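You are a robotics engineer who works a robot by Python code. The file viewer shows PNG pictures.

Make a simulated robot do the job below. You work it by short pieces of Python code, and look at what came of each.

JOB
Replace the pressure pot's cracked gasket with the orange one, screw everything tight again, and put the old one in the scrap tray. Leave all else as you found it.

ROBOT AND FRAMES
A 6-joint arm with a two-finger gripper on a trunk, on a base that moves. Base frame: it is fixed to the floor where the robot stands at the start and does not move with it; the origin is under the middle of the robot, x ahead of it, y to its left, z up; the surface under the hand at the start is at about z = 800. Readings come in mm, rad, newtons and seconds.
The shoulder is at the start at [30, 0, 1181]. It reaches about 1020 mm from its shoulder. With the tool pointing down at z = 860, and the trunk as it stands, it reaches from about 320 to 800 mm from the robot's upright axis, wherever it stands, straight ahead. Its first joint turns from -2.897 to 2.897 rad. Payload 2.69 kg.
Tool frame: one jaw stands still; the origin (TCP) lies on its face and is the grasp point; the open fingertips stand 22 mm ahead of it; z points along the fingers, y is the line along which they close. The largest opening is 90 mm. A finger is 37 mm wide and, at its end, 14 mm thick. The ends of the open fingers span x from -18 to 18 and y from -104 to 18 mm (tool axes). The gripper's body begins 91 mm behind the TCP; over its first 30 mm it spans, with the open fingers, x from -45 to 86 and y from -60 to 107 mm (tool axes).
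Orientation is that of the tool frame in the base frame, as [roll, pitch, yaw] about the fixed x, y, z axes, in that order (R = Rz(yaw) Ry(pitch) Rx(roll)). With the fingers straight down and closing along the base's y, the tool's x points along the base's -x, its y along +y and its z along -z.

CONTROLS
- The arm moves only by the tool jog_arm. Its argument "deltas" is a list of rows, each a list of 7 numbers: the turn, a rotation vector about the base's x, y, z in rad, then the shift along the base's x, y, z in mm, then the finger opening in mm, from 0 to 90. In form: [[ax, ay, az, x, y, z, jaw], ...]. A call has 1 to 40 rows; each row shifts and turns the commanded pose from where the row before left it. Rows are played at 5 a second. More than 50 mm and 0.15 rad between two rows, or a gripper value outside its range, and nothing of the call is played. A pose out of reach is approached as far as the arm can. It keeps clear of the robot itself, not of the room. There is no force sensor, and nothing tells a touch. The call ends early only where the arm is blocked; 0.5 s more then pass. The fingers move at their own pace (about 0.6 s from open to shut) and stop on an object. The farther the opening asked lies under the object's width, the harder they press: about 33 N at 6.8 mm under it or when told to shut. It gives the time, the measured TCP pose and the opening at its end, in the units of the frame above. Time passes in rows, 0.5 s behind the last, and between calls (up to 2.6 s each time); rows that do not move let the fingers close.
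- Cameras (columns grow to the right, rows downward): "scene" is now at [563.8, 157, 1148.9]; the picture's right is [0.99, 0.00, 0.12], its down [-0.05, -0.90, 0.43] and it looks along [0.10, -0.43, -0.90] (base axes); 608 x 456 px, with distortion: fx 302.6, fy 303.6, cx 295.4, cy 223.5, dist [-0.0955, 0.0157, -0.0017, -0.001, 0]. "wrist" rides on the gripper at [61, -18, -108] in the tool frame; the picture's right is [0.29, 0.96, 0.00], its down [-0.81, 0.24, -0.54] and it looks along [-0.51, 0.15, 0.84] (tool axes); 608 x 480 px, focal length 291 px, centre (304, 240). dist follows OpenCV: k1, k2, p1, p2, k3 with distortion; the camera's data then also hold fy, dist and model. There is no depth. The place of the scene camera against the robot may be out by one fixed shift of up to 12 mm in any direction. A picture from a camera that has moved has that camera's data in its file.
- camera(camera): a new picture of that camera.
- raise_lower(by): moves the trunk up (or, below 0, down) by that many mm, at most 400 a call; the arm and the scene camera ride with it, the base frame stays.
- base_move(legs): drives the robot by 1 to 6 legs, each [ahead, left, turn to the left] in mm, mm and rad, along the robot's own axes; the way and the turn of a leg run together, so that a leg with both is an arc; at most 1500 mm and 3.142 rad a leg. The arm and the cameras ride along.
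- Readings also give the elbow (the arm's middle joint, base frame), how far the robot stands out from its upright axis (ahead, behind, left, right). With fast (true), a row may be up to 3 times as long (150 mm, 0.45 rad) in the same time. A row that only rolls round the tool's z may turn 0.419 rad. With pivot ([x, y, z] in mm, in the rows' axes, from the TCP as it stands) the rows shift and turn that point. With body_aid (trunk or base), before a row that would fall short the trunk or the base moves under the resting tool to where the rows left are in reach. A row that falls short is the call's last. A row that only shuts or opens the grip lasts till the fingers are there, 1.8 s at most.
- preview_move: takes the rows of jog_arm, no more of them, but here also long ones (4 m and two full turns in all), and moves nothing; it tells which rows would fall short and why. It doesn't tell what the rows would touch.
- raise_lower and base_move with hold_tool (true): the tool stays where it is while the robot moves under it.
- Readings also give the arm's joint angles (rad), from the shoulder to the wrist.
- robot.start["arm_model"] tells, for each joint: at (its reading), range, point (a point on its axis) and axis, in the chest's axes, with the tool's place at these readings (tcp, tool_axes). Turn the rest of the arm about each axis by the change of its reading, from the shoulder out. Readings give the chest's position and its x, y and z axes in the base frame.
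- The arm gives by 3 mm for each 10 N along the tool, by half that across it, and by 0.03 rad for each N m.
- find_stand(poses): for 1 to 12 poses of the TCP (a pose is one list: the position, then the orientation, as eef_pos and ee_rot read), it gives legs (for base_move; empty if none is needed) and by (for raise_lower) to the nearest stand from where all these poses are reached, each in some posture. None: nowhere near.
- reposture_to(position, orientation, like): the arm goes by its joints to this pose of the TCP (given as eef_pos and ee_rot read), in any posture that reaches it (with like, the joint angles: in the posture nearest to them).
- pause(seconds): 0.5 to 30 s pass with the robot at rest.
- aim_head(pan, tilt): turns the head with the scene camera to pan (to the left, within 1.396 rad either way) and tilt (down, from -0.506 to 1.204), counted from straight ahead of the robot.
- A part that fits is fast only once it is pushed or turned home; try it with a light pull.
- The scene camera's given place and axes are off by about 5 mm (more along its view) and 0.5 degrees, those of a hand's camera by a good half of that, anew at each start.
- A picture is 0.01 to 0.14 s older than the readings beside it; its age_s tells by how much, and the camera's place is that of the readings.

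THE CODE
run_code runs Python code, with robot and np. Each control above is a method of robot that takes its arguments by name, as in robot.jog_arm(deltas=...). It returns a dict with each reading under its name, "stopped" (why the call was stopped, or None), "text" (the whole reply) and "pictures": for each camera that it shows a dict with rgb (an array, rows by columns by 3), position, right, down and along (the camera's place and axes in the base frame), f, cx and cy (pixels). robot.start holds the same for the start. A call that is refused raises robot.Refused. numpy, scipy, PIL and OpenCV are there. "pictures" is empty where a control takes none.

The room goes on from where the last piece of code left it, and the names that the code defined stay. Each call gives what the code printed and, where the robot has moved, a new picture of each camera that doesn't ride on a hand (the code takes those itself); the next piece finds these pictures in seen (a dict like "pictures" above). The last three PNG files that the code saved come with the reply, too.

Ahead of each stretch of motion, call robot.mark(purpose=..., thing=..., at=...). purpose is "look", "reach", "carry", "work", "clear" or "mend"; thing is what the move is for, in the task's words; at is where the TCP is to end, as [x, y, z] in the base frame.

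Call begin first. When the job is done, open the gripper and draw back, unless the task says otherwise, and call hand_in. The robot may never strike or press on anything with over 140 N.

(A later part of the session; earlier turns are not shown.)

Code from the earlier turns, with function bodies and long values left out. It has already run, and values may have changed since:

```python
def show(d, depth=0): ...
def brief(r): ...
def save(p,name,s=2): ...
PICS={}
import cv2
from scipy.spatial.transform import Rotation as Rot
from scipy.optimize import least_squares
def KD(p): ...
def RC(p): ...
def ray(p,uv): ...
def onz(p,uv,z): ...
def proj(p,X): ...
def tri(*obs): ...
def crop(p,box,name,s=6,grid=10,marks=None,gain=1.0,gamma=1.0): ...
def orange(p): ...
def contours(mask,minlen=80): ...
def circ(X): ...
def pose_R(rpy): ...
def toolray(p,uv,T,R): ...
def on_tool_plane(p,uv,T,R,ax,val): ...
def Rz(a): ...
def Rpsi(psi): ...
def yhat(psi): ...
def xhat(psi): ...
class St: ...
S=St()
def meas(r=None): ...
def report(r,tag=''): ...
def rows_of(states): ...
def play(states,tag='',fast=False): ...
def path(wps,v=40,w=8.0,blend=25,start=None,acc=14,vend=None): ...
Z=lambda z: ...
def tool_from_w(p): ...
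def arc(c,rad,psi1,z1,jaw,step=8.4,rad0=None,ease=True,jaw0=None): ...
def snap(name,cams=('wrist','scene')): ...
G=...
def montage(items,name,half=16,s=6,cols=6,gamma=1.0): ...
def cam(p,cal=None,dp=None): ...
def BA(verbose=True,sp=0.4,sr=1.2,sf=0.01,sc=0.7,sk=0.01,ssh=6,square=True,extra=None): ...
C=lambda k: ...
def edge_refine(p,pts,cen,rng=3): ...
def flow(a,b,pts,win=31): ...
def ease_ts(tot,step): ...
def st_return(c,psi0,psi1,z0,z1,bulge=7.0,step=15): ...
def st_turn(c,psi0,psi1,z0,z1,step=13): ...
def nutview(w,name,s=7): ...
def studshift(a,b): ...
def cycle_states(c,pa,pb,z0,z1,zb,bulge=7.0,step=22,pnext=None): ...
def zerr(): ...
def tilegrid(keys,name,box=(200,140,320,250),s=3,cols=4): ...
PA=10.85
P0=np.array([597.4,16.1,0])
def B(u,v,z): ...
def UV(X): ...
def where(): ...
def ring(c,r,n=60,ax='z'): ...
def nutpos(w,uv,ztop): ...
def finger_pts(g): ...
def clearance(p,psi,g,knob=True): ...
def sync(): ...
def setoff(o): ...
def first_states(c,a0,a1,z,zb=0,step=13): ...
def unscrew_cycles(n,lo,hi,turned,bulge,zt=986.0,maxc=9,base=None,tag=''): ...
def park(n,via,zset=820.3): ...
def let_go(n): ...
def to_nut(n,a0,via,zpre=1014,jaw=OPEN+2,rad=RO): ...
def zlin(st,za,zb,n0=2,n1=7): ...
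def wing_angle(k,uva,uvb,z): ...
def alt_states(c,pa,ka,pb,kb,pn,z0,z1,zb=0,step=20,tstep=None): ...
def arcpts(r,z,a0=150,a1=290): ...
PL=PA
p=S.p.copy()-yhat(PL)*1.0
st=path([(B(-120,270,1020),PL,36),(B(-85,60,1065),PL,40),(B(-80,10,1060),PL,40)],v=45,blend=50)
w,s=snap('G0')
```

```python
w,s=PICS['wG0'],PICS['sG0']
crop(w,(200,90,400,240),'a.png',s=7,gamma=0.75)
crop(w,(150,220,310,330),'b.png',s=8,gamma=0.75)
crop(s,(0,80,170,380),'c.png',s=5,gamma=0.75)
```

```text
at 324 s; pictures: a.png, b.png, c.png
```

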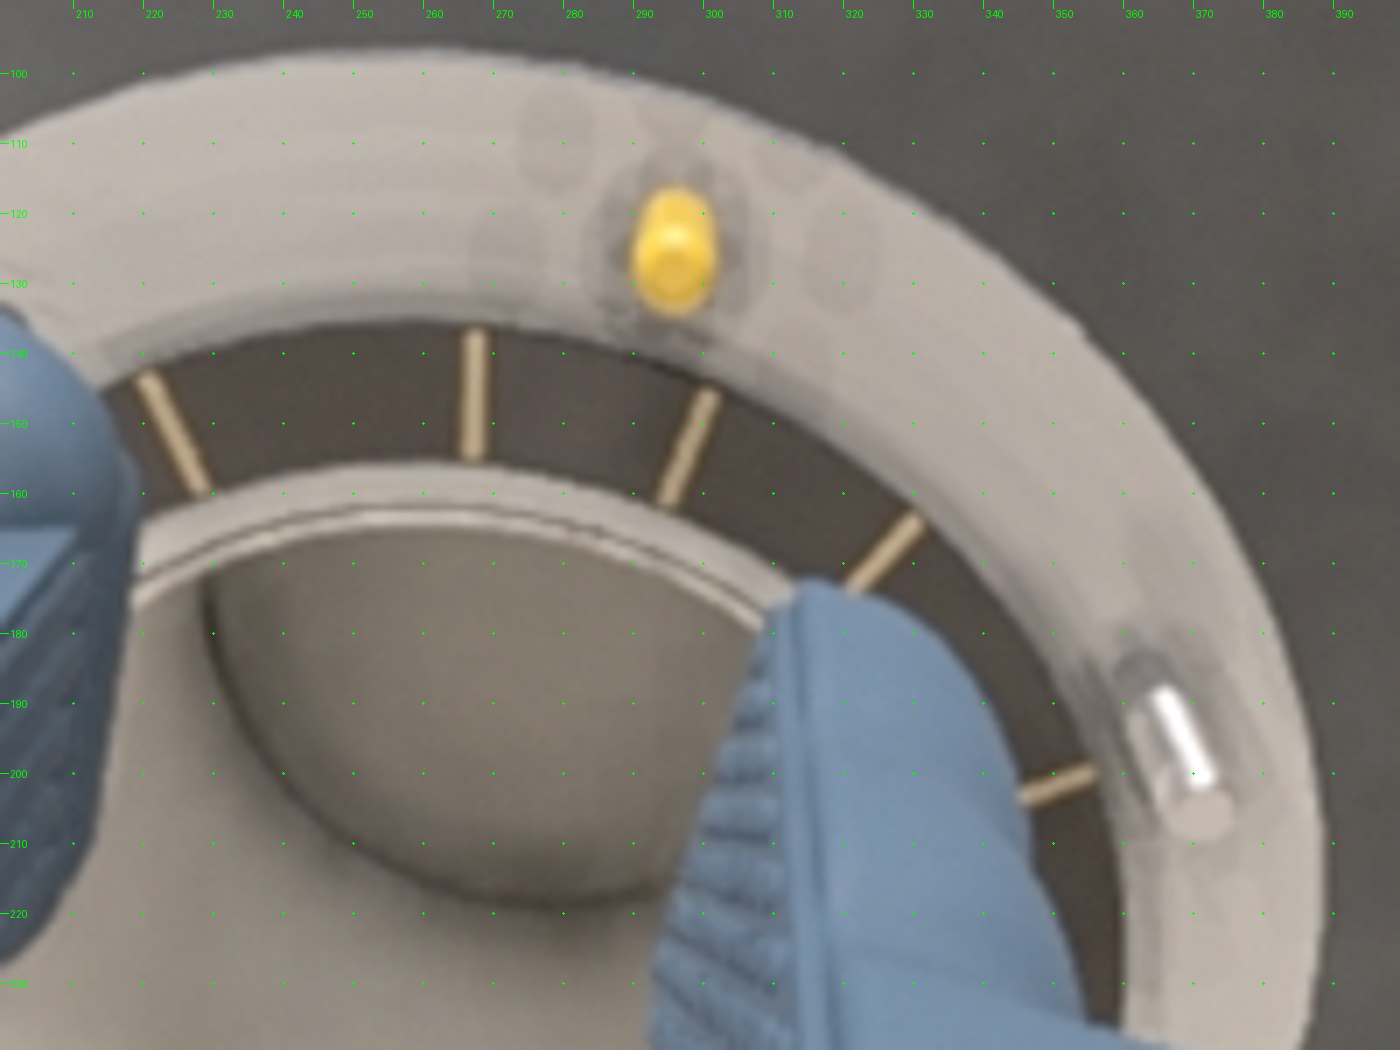

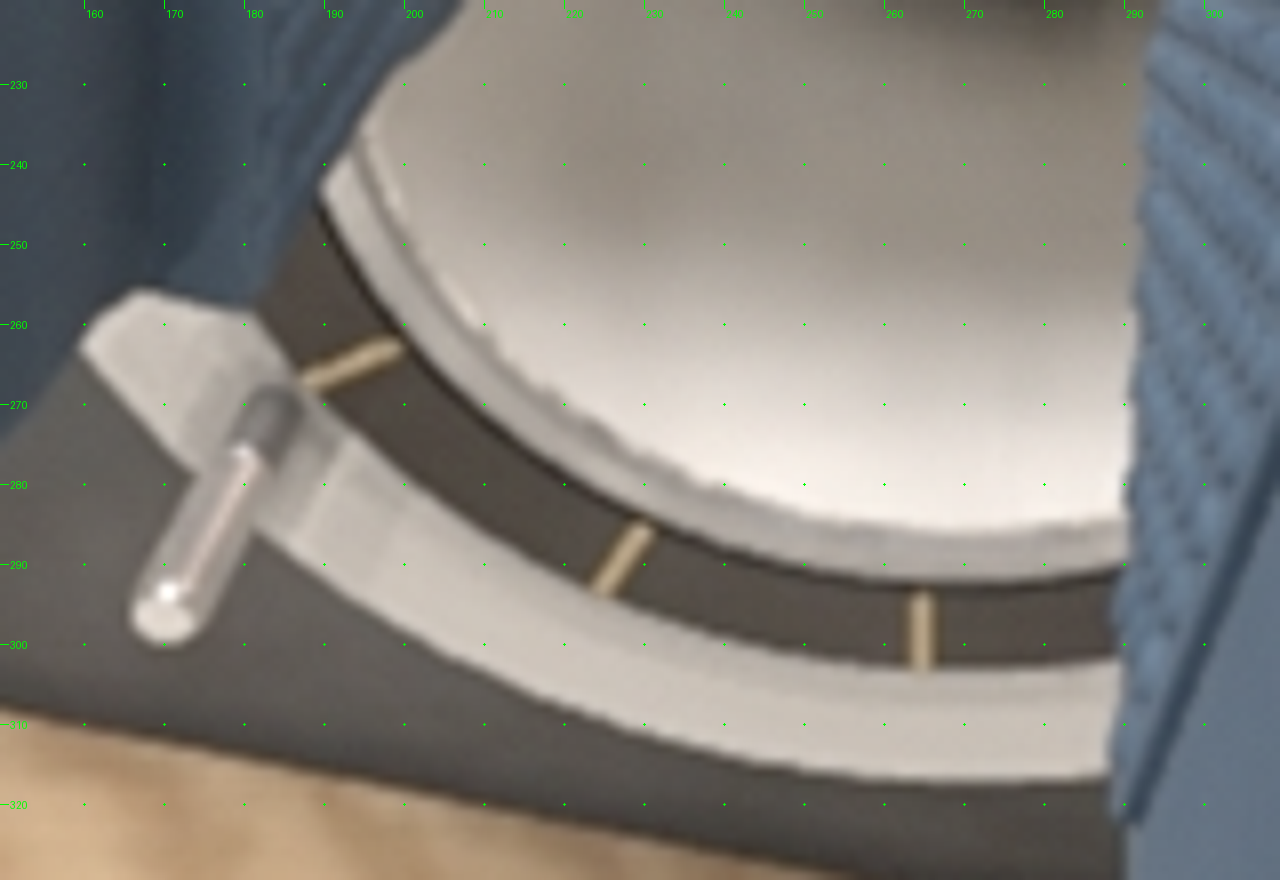

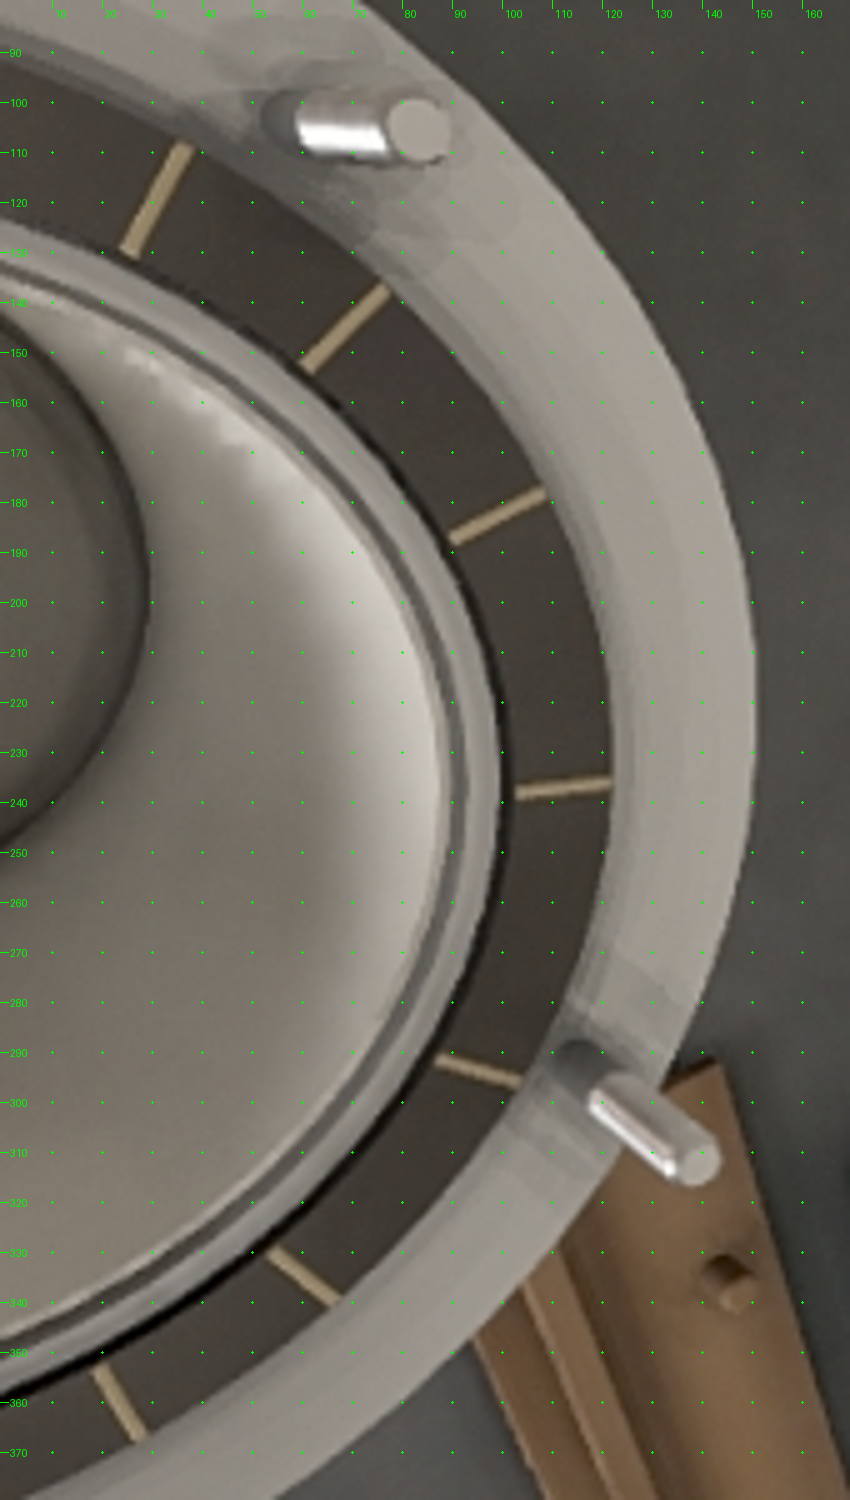

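```python
cw,cs_=C('wG0'),C('sG0')
def RZ(X): q=UV(X); return np.r_[np.hypot(q[0],q[1]),np.degrees(np.arctan2(q[1],q[0])),q[2]]
for a,b in [((230.5,284.8),(102.5,238.3)),((224.7,293.7),(121.5,236)),((264.6,293.3),(89.5,187.5)),((264.7,303.5),(109,177.5)),((199.8,262.3),(86.5,291)),((187,267.7),(104,296))]:
    X,e=tri((cw,a),(cs_,b)); print(RZ(X),e)
print('FR',UV(onz(cw,(170,296.5),979.5)),UV(onz(cs_,(139.3,312),979.5)),'FL',UV(onz(cs_,(83,105.3),979.5)),'NL',UV(onz(cw,(370.7,205.7),979.5)))
for z in (948,943.5,940):
    print(z,'near: out,in,bore,liner in',[round(RZ(onz(cw,uv,z))[0],1) for uv in [(260,135.2),(260,155.7),(259,161.7),(259,164.8)]],'flange',round(RZ(onz(cw,(258,96.8),z))[0],1),
      '| far s: out,in top,in bot,bore,liner out,liner in',[round(RZ(onz(cs_,uv,z))[0],1) for uv in [(122,230),(102,230),(99.3,230),(93,230),(89.7,230),(87.3,230)]],round(RZ(onz(cs_,(150.7,220),z))[0],1))
# orange gasket from several views
def fit_ring(keys,x0):
    D=[]
    for k in keys:
        p=C(k); m=orange(p); cs2=contours(m,60)
        D.append((p,np.concatenate(cs2[:2])))
    return D
crop(PICS['sK5'],(280,35,400,300),'a.png',s=5)
crop(PICS['spreK'],(115,225,255,360),'b.png',s=8)
```

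```text
[ 72.23 -16.41 946.3 ] [0.1, 0.1]
[ 85.31 -16.23 947.2 ] [0.2, 0.2]
[ 72.44  12.23 945.63] [0.3, 0.3]
[ 86.07  12.54 946.5 ] [0.3, 0.3]
[ 71.89 -47.22 947.11] [0.1, 0.1]
[ 86.27 -47.3  947.19] [0.6, 0.6]
FR [ 67.16 -67.28 979.5 ] [ 67.13 -66.06 979.5 ] FL [ 66.79  66.75 979.5 ] NL [-66.19  65.1  979.5 ]
948 near: out,in,bore,liner in [np.float64(85.7), np.float64(70.7), np.float64(66.0), np.float64(63.6)] flange 111.1 | far s: out,in top,in bot,bore,liner out,liner in [np.float64(85.1), np.float64(71.4), np.float64(69.6), np.float64(65.7), np.float64(63.6), np.float64(62.1)] 107.3
943.5 near: out,in,bore,liner in [np.float64(84.7), np.float64(69.3), np.float64(64.6), np.float64(62.1)] flange 110.6 | far s: out,in top,in bot,bore,liner out,liner in [np.float64(87.2), np.float64(73.2), np.float64(71.4), np.float64(67.3), np.float64(65.2), np.float64(63.7)] 109.9
940 near: out,in,bore,liner in [np.float64(83.9), np.float64(68.3), np.float64(63.5), np.float64(61.0)] flange 110.2 | far s: out,in top,in bot,bore,liner out,liner in [np.float64(88.9), np.float64(74.6), np.float64(72.8), np.float64(68.6), np.float64(66.5), np.float64(65.0)] 111.9
at 324 s; pictures: a.png, b.png
```

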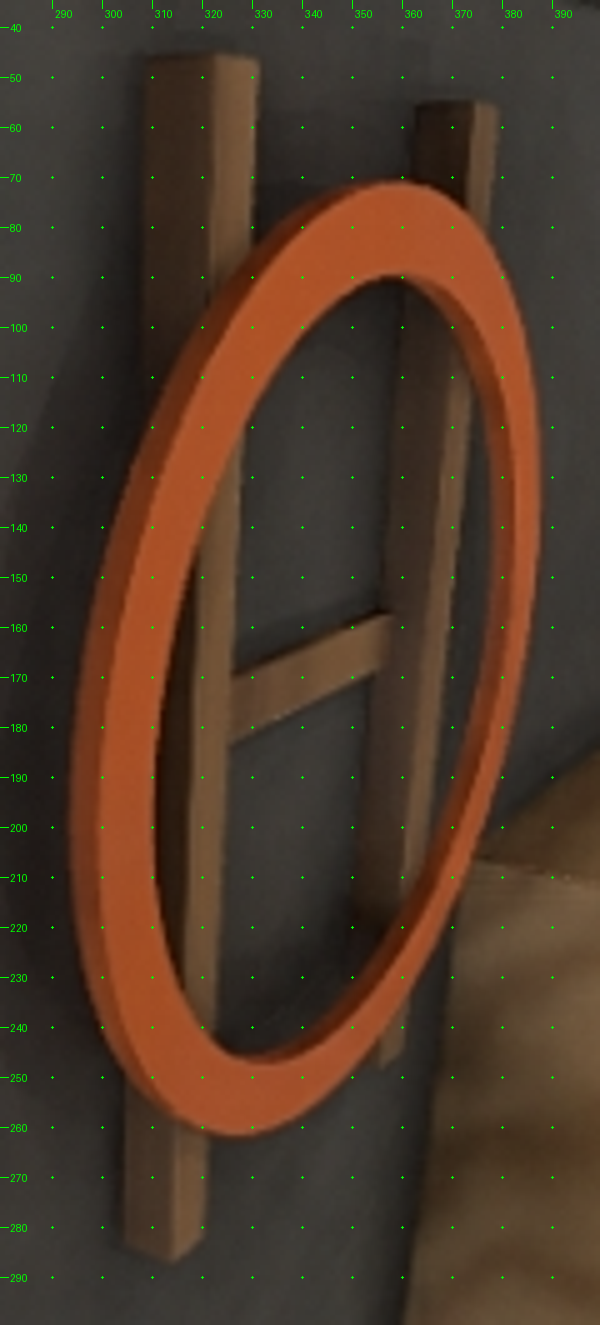

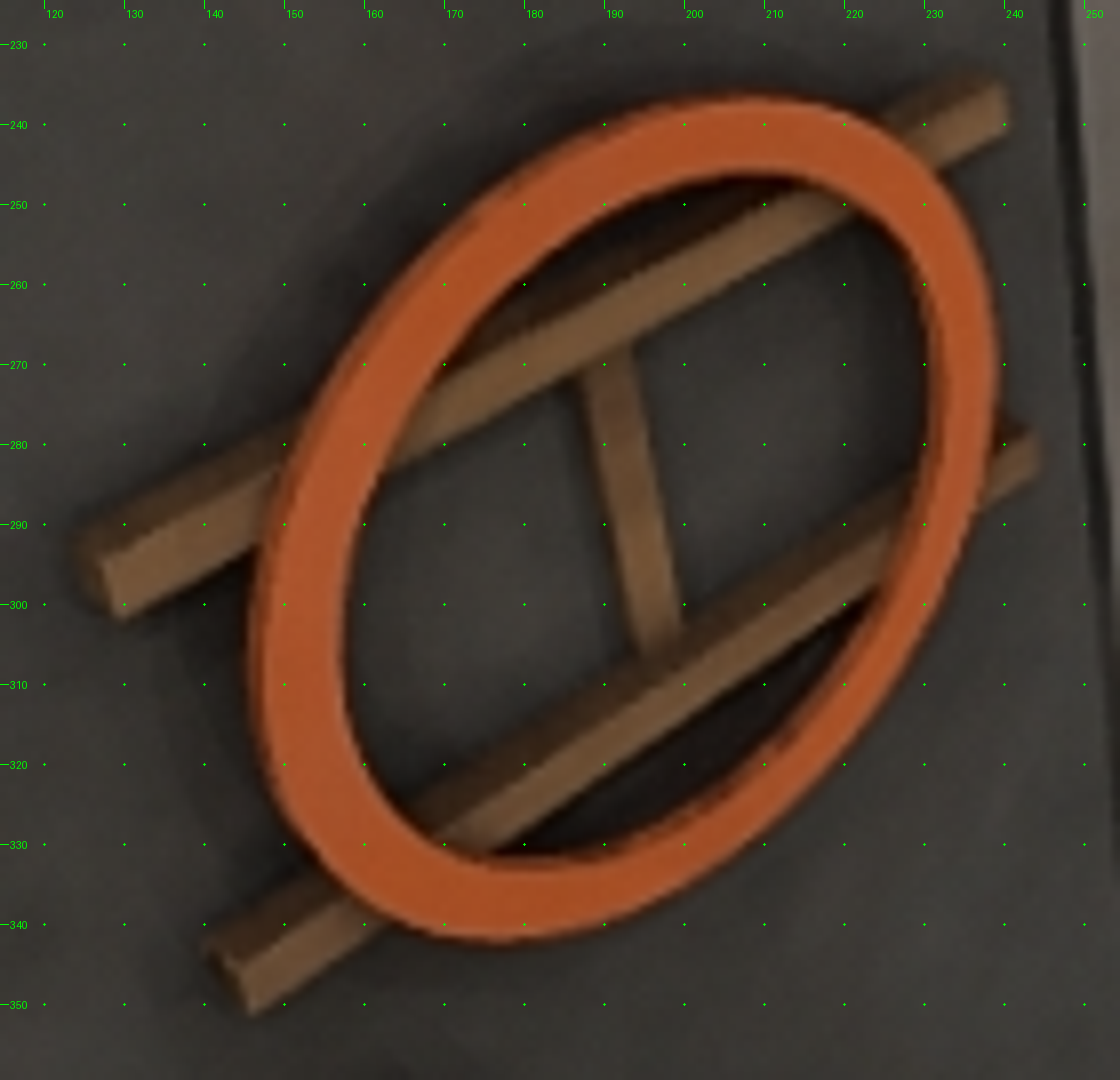

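```python
crop(PICS['sG0'],(160,255,290,410),'a.png',s=7,gamma=0.75)
crop(PICS['spreFR'],(65,280,260,456),'b.png',s=6,gamma=0.75)
crop(PICS['s1'],(175,245,305,390),'c.png',s=7,gamma=0.75)
```

```text
at 324 s; pictures: a.png, b.png, c.png
```

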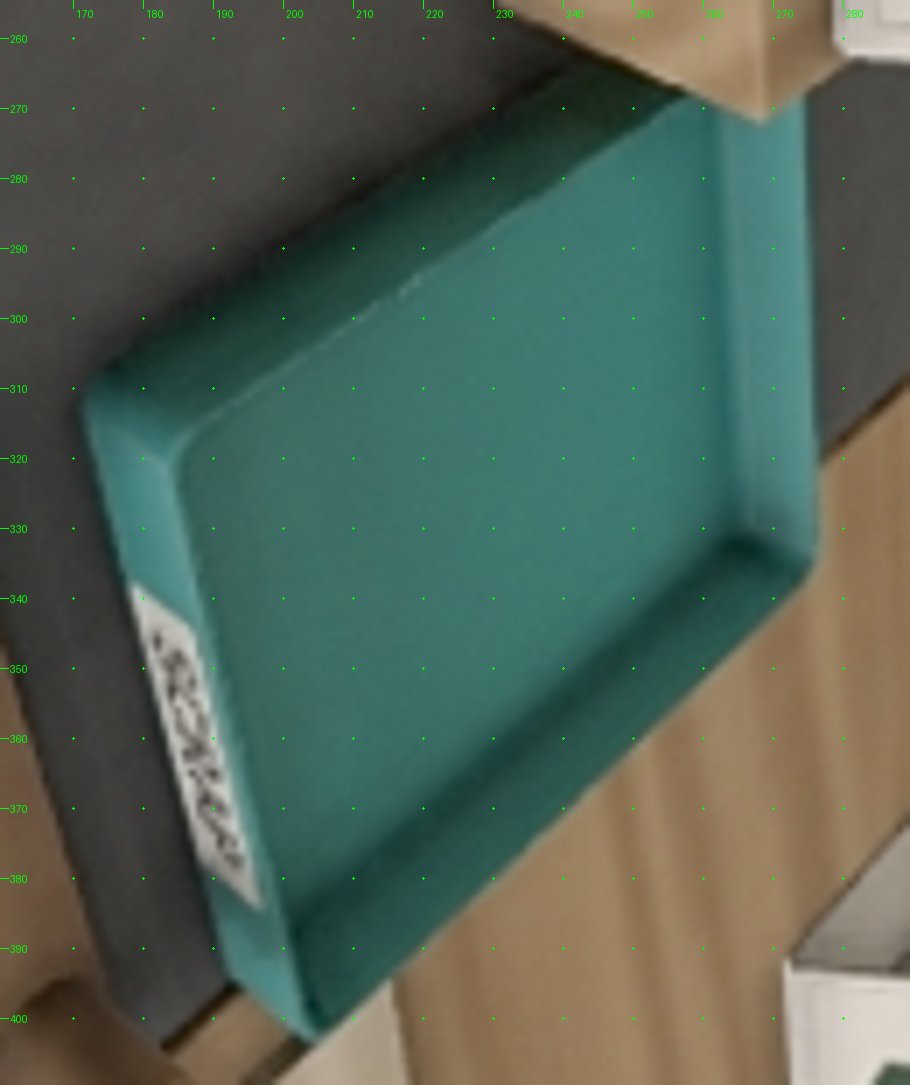

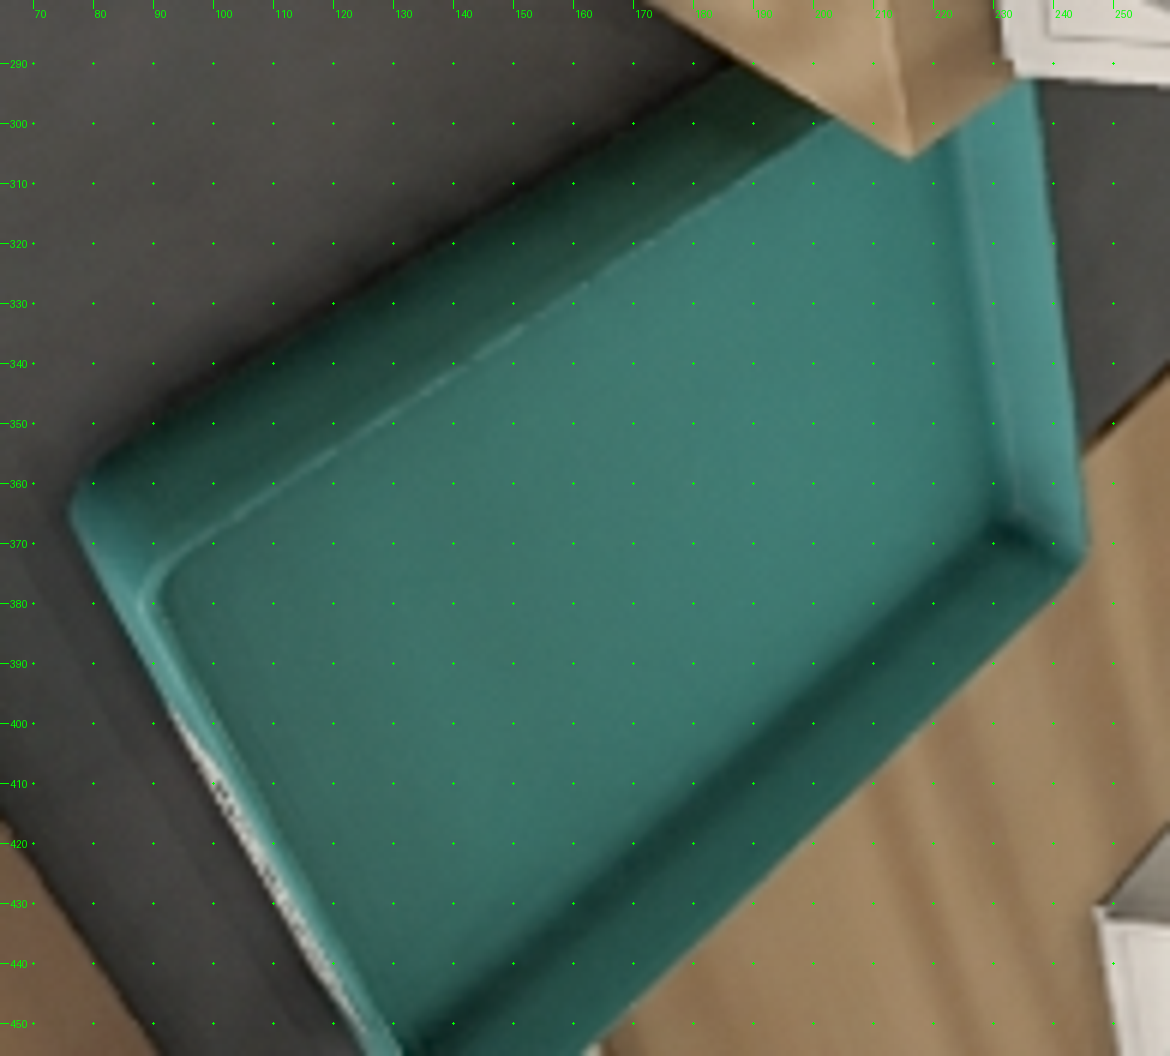

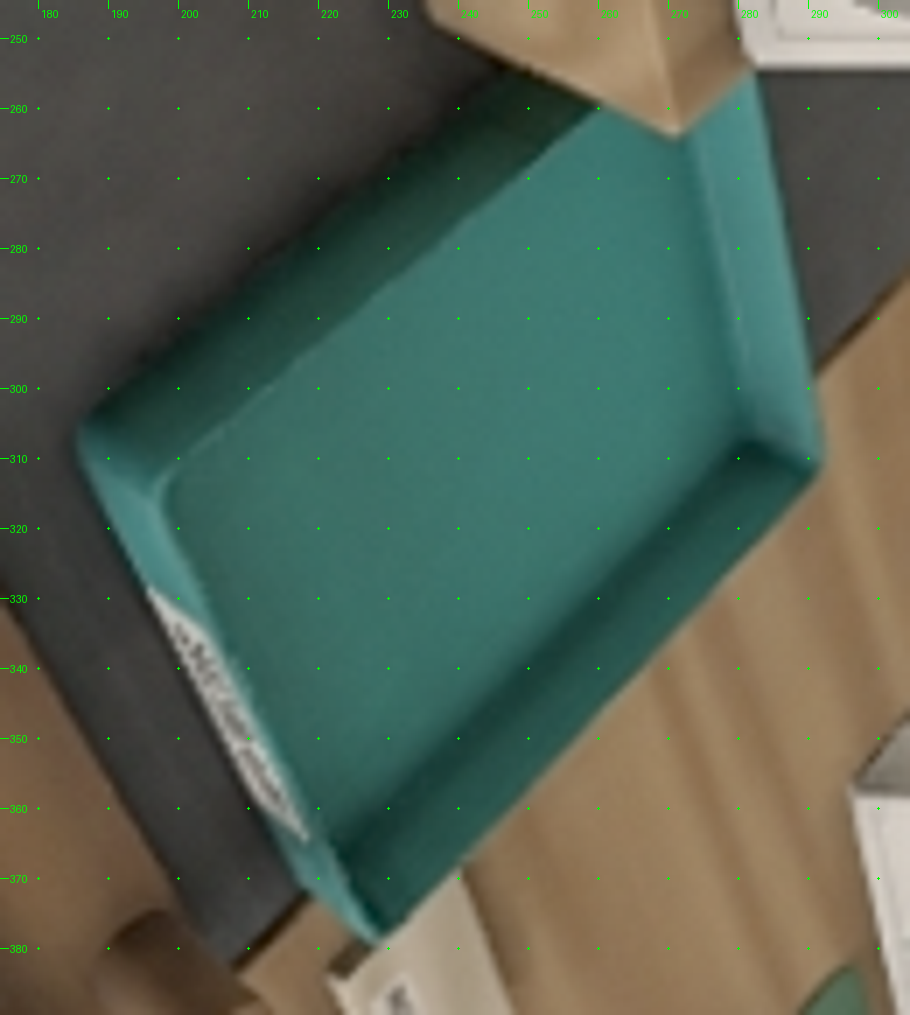

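```python
a,b,d=C('sG0'),C('spreFR'),C('s1')
for nm,obs in dict(NLtop=[(a,(183.7,319.5)),(b,(88.3,378)),(d,(197,314))],NLbot=[(a,(171.5,311)),(b,(76.5,364)),(d,(185.5,306))],NRtop=[(a,(204.5,403)),(d,(229,379))],FRtop=[(a,(276,335.5)),(b,(245.5,371.5)),(d,(292,310))],FRfloor=[(a,(266,331)),(b,(231.5,367)),(d,(281.5,308))],stand=[(a,(268,272)),(b,(216,306)),(d,(271,264))],posterBR=[(a,(279,262.5)),(b,(233.5,291.5)),(d,(282,254))],socket=[(a,(181.5,417)),(d,(207.5,394.5))]).items():
    X,e=tri(*obs); print(nm,UV(X),e)
print('poster top right',UV(tri((a,(465,271)),(d,(475,252)),(b,(497,305)))[0]))
# orange gasket: fit top face to several pictures
def subpix_edges(p,X,U,sign):
    a_=p['rgb'].astype(np.float32); g=cv2.GaussianBlur(a_[...,0]-a_[...,2],(0,0),0.5)
    from scipy.ndimage import map_coordinates
    uv=proj(p,X); n=proj(p,X+U*sign)-uv; t=proj(p,X+np.cross([0,0,1],U))-uv; nn=np.c_[t[:,1],-t[:,0]]; nn/=np.linalg.norm(nn,axis=1)[:,None]; nn*=np.sign((nn*n).sum(1))[:,None]; out=[]
    h,w_=g.shape
    for q,m in zip(uv,nn):
        if not(6<q[0]<w_-6 and 6<q[1]<h-6): continue
        tt=np.arange(-4,4.01,0.1); v=map_coordinates(g,[q[1]+tt*m[1],q[0]+tt*m[0]],order=1); dd=-np.gradient(v); i=np.argmax(cv2.GaussianBlur(dd[None],(0,0),4)[0])
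        if v[:10].max()>95 and v[-8:].mean()<75: out.append(q+tt[i]*m)
    return np.array(out)
def fit_gasket(keys,x,it=3,verbose=True):
    for _ in range(it):
        E=[]
        for k in keys:
            p=C(k); ang=np.radians(np.arange(0,360,4.));U=np.c_[np.cos(ang),np.sin(ang),0*ang]
            for j,sg in ((3,1),(4,-1)):
                X=x[:3]+U*x[j]; ok=(((X-p['position'])*U).sum(1)*sg>0)&((X-p['position'])@p['along']>0.55*np.linalg.norm(X-p['position'],axis=1))
                if ok.sum()>1:
                    e=subpix_edges(p,X[ok],U[ok],sg)
                    if len(e)>2: E.append((k,p,j,e))
        def f(x,det=False):
            out=[np.hypot(*(onz(p,e,x[2])[:,:2]-x[:2]).T)-x[j] for k,p,j,e in E]
            return out if det else np.concatenate(out)
        o=least_squares(f,x,loss='cauchy',f_scale=0.7); x=o.x
    if verbose: print(x,UV(x[:3]),[(k,j,len(r),round(float(np.median(r)),1)) for (k,p,j,e),r in zip(E,f(x,True))])
    return x
GX=fit_gasket(['s3','s2','spreK','spreFL','sK3','sK5','sK0','w0','wK7','wG0'],np.array([745,346,812,85.5,71.5]))
for nm,X in (('tray',B(225,-330,830)),('new',B(UV(GX[:3])[0]-75,UV(GX[:3])[1],830))):
    print(nm,X,robot.find_stand(poses=[list(map(float,X))+list(map(float,Rot.from_matrix(Rpsi(-79)).as_euler('xyz')))])['text'])
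```

```text
NLtop [ 179.9  -243.04  827.91] [0.7, 0.9, 1.6]
NLbot [ 179.38 -243.78  797.04] [0.2, 1.7, 1.8]
NRtop [ 181.3  -451.57  827.48] [0.2, 0.2]
FRtop [ 395.27 -457.51  822.34] [1.3, 0.7, 1.2]
FRfloor [ 372.87 -431.45  812.27] [1.1, 1.0, 0.4]
stand [ 311.88 -209.36  881.48] [0.2, 0.3, 0.1]
posterBR [ 336.57 -202.64  885.69] [0.8, 0.2, 0.8]
socket [ 127.71 -410.64  842.26] [0.2, 0.2]
poster top right [ 514.44 -215.55 1153.66]
[744.81 340.23 810.45  85.18  70.72] [205.79 290.59 810.45] [('s3', 3, 57, 0.3), ('s3', 4, 35, 0.0), ('s2', 3, 48, 0.3), ('s2', 4, 15, 0.2), ('spreK', 3, 52, 0.2), ('spreK', 4, 40, 0.1), ('spreFL', 3, 55, 0.2), ('spreFL', 4, 37, 0.0), ('sK3', 3, 55, -0.2), ('sK3', 4, 37, -0.0), ('sK5', 3, 54, -0.3), ('sK5', 4, 37, 0.3), ('sK0', 3, 52, 0.3), ('sK0', 4, 39, 0.0), ('w0', 3, 33, -0.4), ('w0', 4, 25, -0.1), ('wK7', 3, 24, -0.0), ('wK7', 4, 40, -1.5), ('wG0', 3, 24, -2.6), ('wG0', 4, 19, -0.7)]
tray [ 880.5  -265.65  830.  ] legs: [[300.0, -75.0, 0.0]]
by: 100.0
new [671.15 326.12 830.  ] legs: [[75.0, 75.0, 0.0]]
by: 0.0
at 324 s; pictures: scene
```

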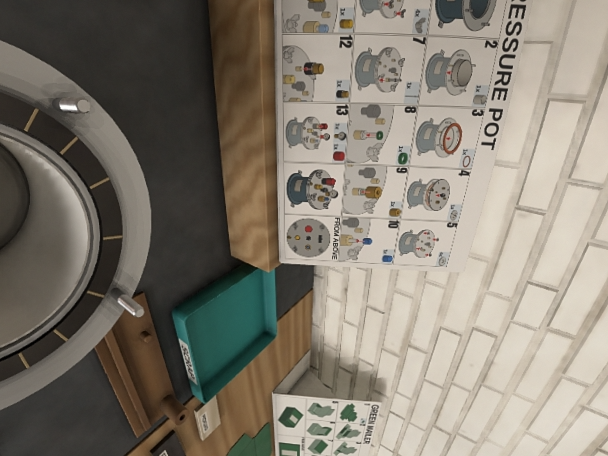

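```python
PH=202.5; PSG=PH-180+PA-90
def rdir(ph): return Rz(ph+PA)@[1,0,0]
robot.mark(purpose='reach',thing='cracked gasket',at=[float(v) for v in P0+rdir(PH)*70+Z(966)])
r=robot.base_move(legs=[[130,-35,0]],hold_tool=True); print(r['text']); S.last=r
w,s=snap('G1'); save(w,'a.png')
cw=cam(w); crop(w,(150,90,400,330),'b.png',s=5,marks=proj(cw,np.array([G[k] for k in ('NL','FL','FR','NR')])))
```

```text
clock: 326.9
eef_pos: [519.9, 11.5, 1061.0]
ee_rot: [3.14, 0.002, -2.94]
finger_gap: 39.9
joint angles: [-0.124, 0.155, 0.0, 2.339, 0.003, 0.642, -0.077]
elbow: [263.6, -21.7, 1576.1]
trunk travel left (down, up): [-250.0, 290.0]
robot x, y, heading: [127.7, -33.2, 0.003]
stands out: [466.0, 270.0, 270.0, 270.0]
chest position: [133.2, -33.6, 1179.7]
chest axes: [[1.0, 0.0015, -0.0023], [-0.0015, 1.0, -0.0003], [0.0023, 0.0003, 1.0]]
head pan, tilt: [-0.948, 0.443]
  snap G1 T [ 519.97   10.72 1060.32] d [ 3.02 -0.14  0.32] lean [ 0.15 -0.04]
at 327 s; pictures: scene, a.png, b.png
```

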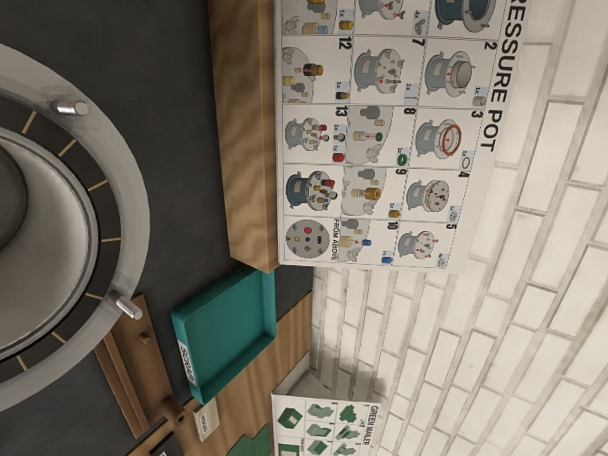

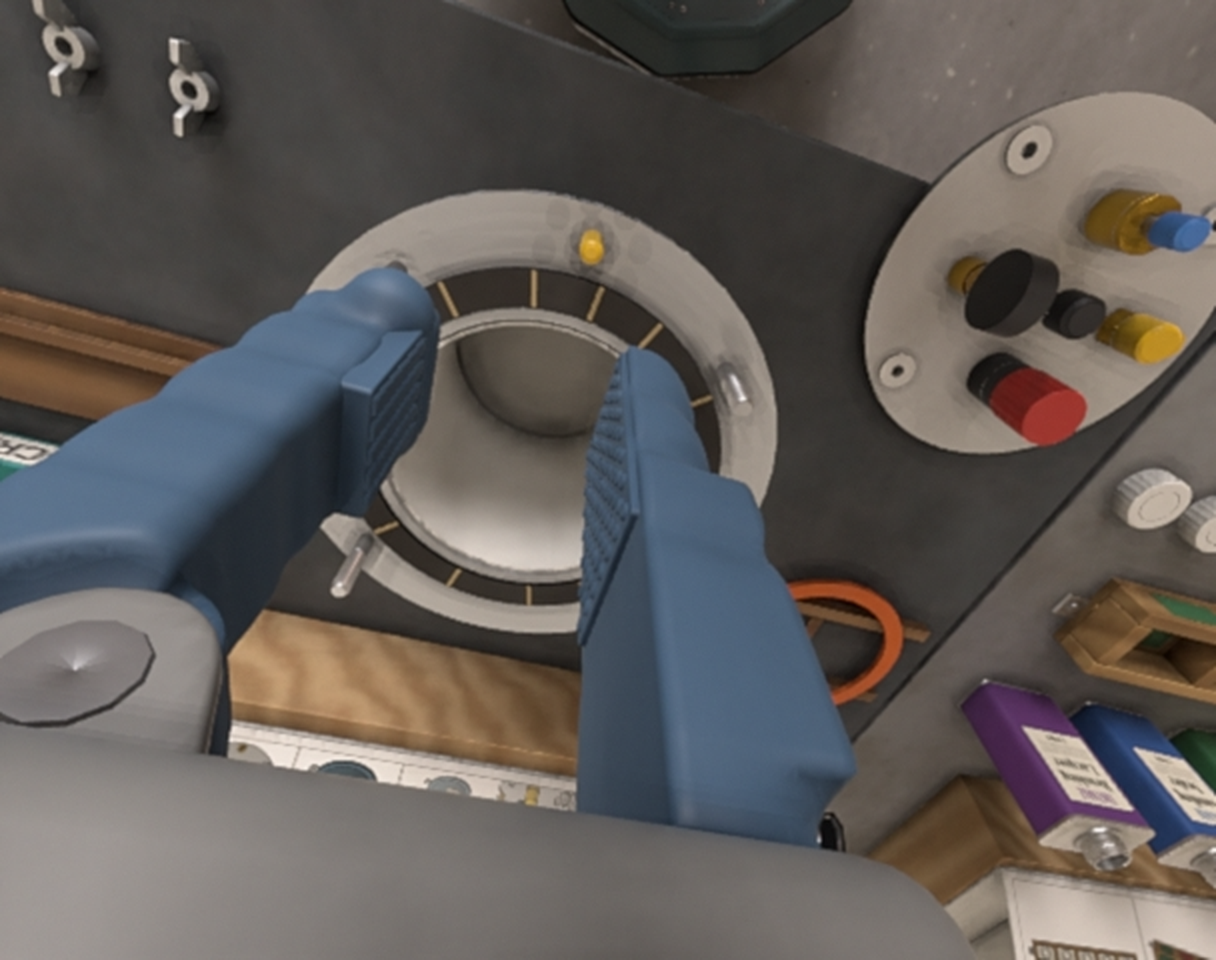

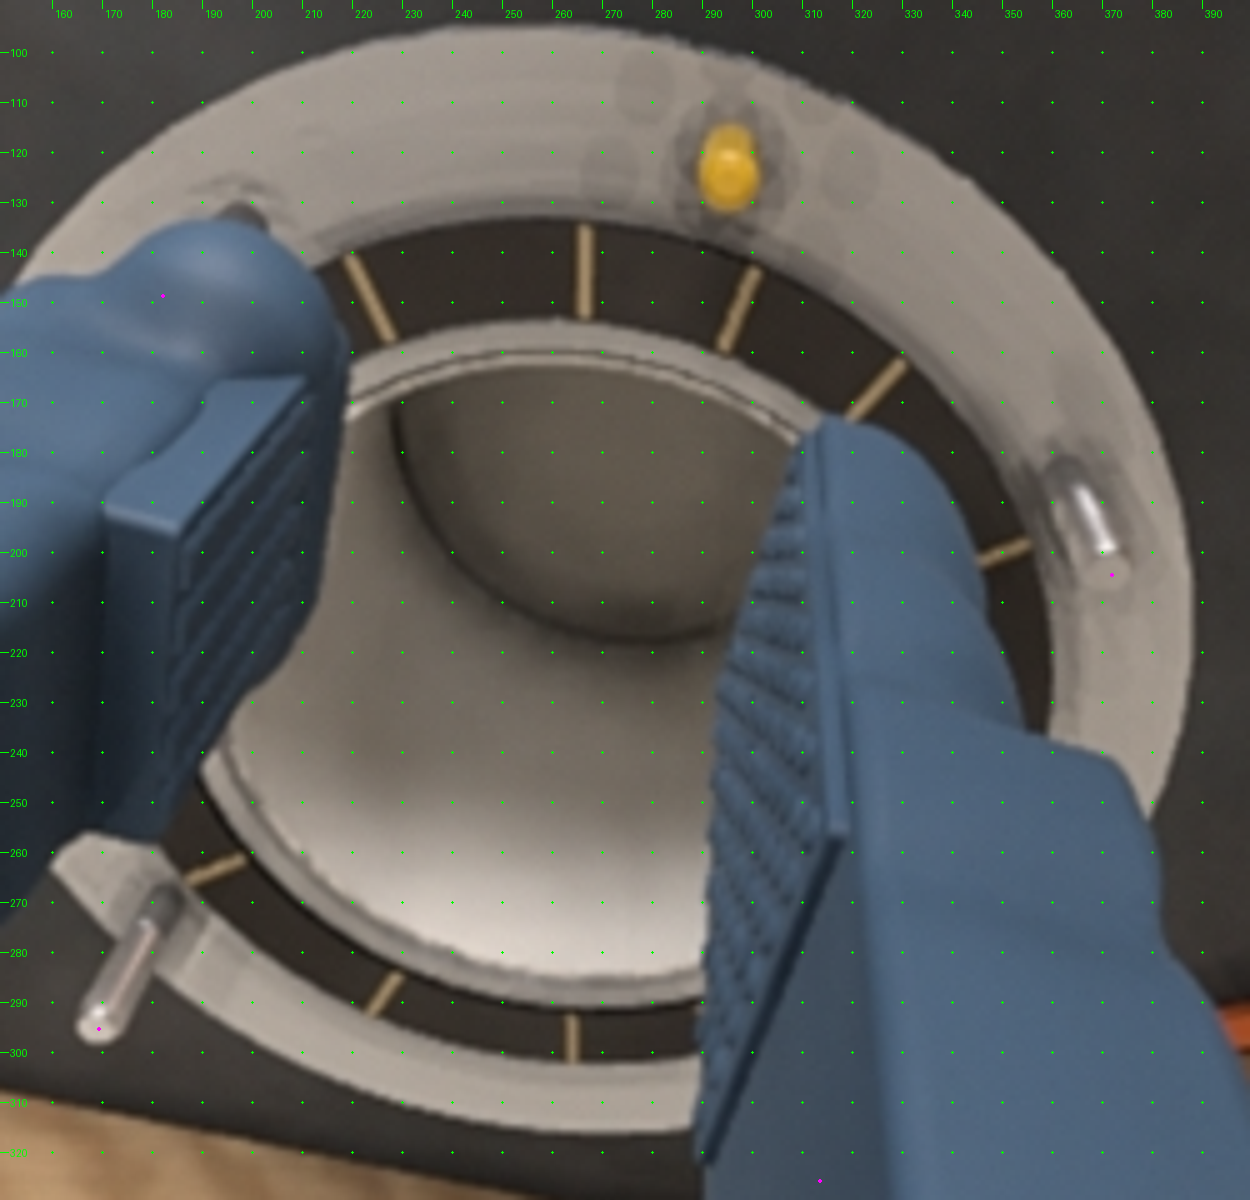

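```python
S.psi=11.45; sync()
setoff(S.off+np.array([-1,0,0.5]))
pre=P0+rdir(PH)*66
st=path([(pre+Z(1015),PSG,31),(pre+Z(984),PSG,30,14)],v=40,w=8.4,blend=20)
play(st,'above gasket'); w,s=snap('G2'); sync()
cw=cam(w); crop(w,(150,90,400,300),'a.png',s=5,gamma=0.8,marks=proj(cw,np.r_[ring(P0+Z(947.5),71,120),ring(P0+Z(947.5),85.3,120)]))
```

```text
sync [2.99 0.25 0.21] off [ 2.49 -1.75  3.71]
above gasket t=329.9 cmd=[542.27 -20.18 984.  ] psi=-56.6 | meas=[542.6 -19.  984.7] d=[0.33 1.18 0.7 ] dpsi=0.18 lean=[ 0.06 -0.03] gap=29.8 q7=1.023 stop=None
  snap G2 T [541.07 -20.76 984.29] d [-1.2  -0.57  0.29] lean [ 0.   -0.12]
  sync [-0.44  0.31  0.04] off [ 1.05 -1.45  4.26]
at 330 s; pictures: scene, a.png
```

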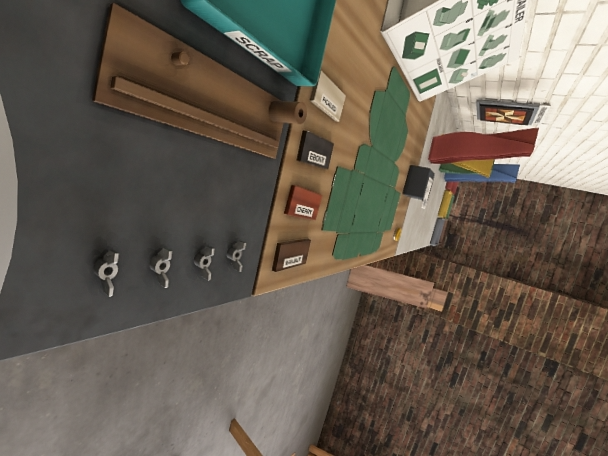

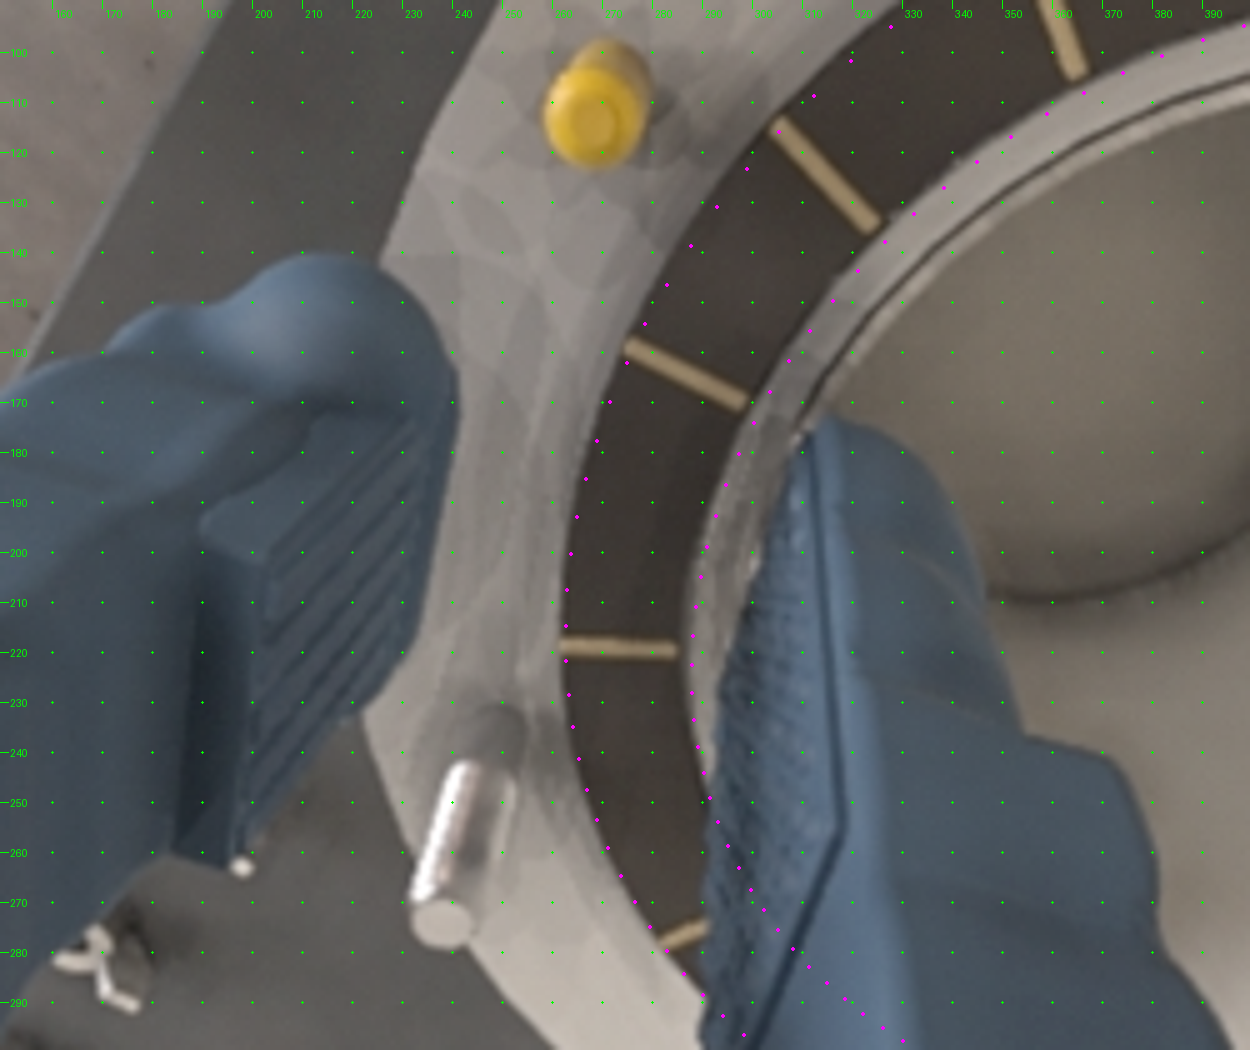

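```python
play(path([(P0+rdir(PH)*66.5+Z(963.5),PSG,26)],v=6,acc=4),'touch'); w,s=snap('G3')
cw=cam(w); crop(w,(190,120,360,280),'a.png',s=7,gamma=0.7); print(RZ(where()))
```

```text
touch t=331.5 cmd=[541.85 -20.46 963.5 ] psi=-56.6 | meas=[542.8 -18.8 975. ] d=[ 0.95  1.66 11.5 ] dpsi=0.18 lean=[-0.08 -0.05] gap=26.0 q7=1.025 stop=None
  snap G3 T [541.22 -20.27 973.91] d [-0.64  0.19 10.41] lean [-0.15 -0.06]
[  65.87 -158.1   974.01]
at 332 s; pictures: scene, a.png
```

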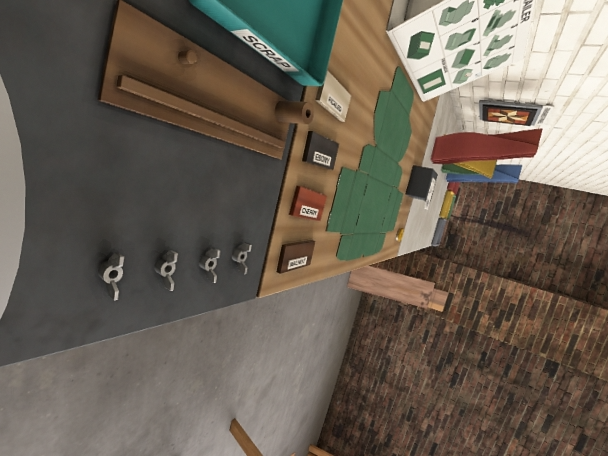

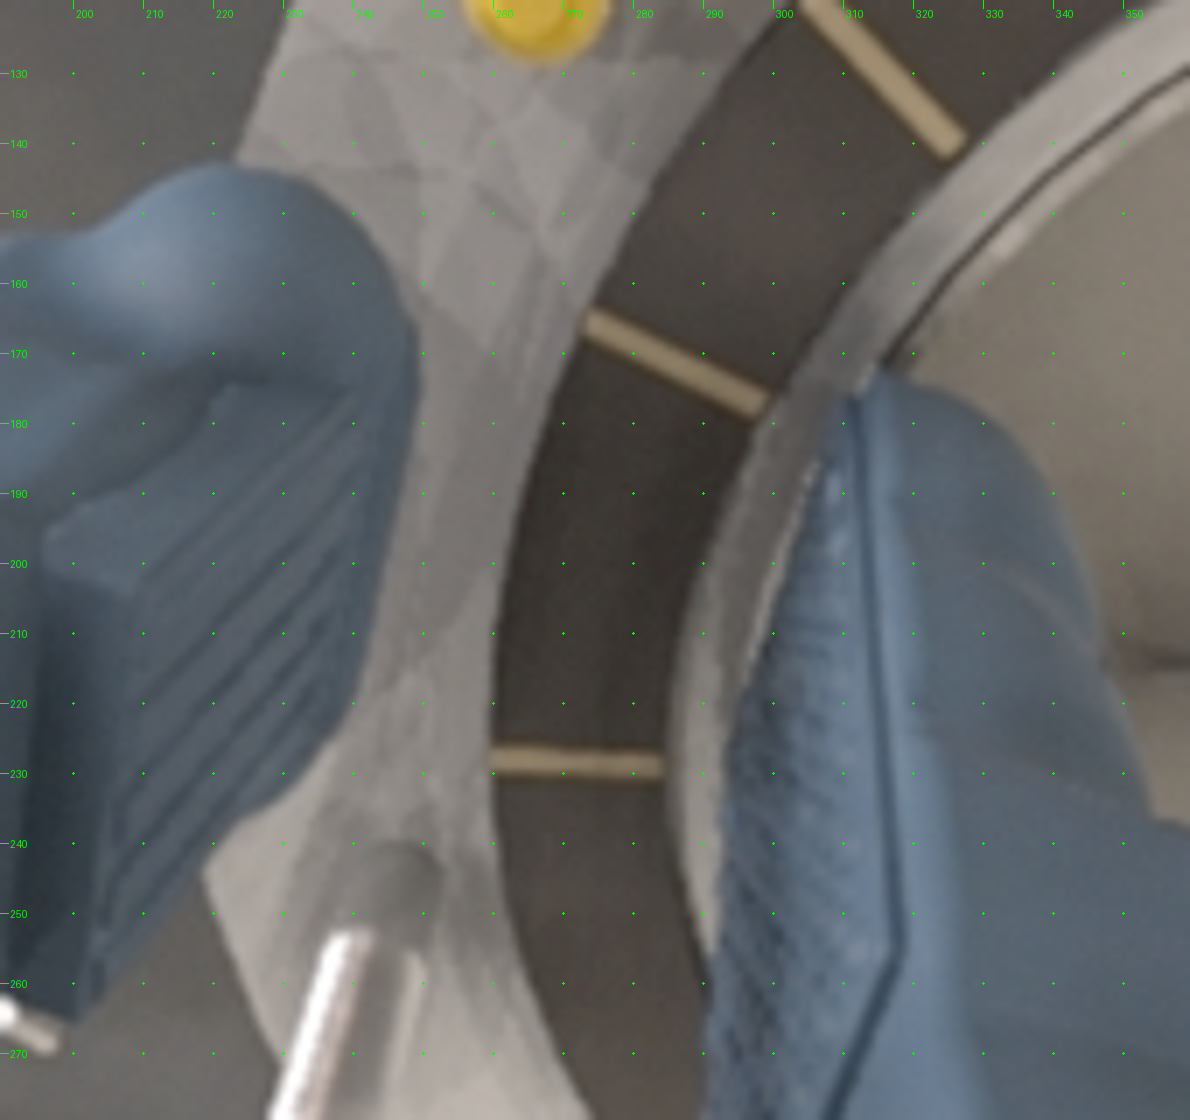

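```python
print(S.last['text'])
print(robot.preview_move(deltas=[[0,0,0,0,0,-3,26]])['text'])
print(robot.preview_move(deltas=[[0,0,0,0,0,0,26]])['text'])
save(PICS['wG3'],'a.png')
```

```text
clock: 331.5
eef_pos: [542.8, -18.8, 975.0]
ee_rot: [-3.14, 0.0, 2.156]
finger_gap: 26.0
joint angles: [-0.037, 0.4, 0.0, 2.323, -0.002, 0.419, 1.025]
elbow: [355.1, -26.7, 1540.4]
joints allow a turn about the tool's z of: [1.92, -4.014]
trunk travel left (down, up): [-250.0, 290.0]
robot x, y, heading: [127.4, -33.2, 0.003]
stands out: [548.0, 270.0, 270.0, 270.0]
chest position: [130.1, -33.8, 1181.0]
chest axes: [[1.0, 0.0016, -0.0004], [-0.0016, 1.0, -0.0003], [0.0004, 0.0003, 1.0]]
head pan, tilt: [-0.948, 0.443]
every row is in reach
every row is in reach
at 332 s; pictures: scene, a.png
```

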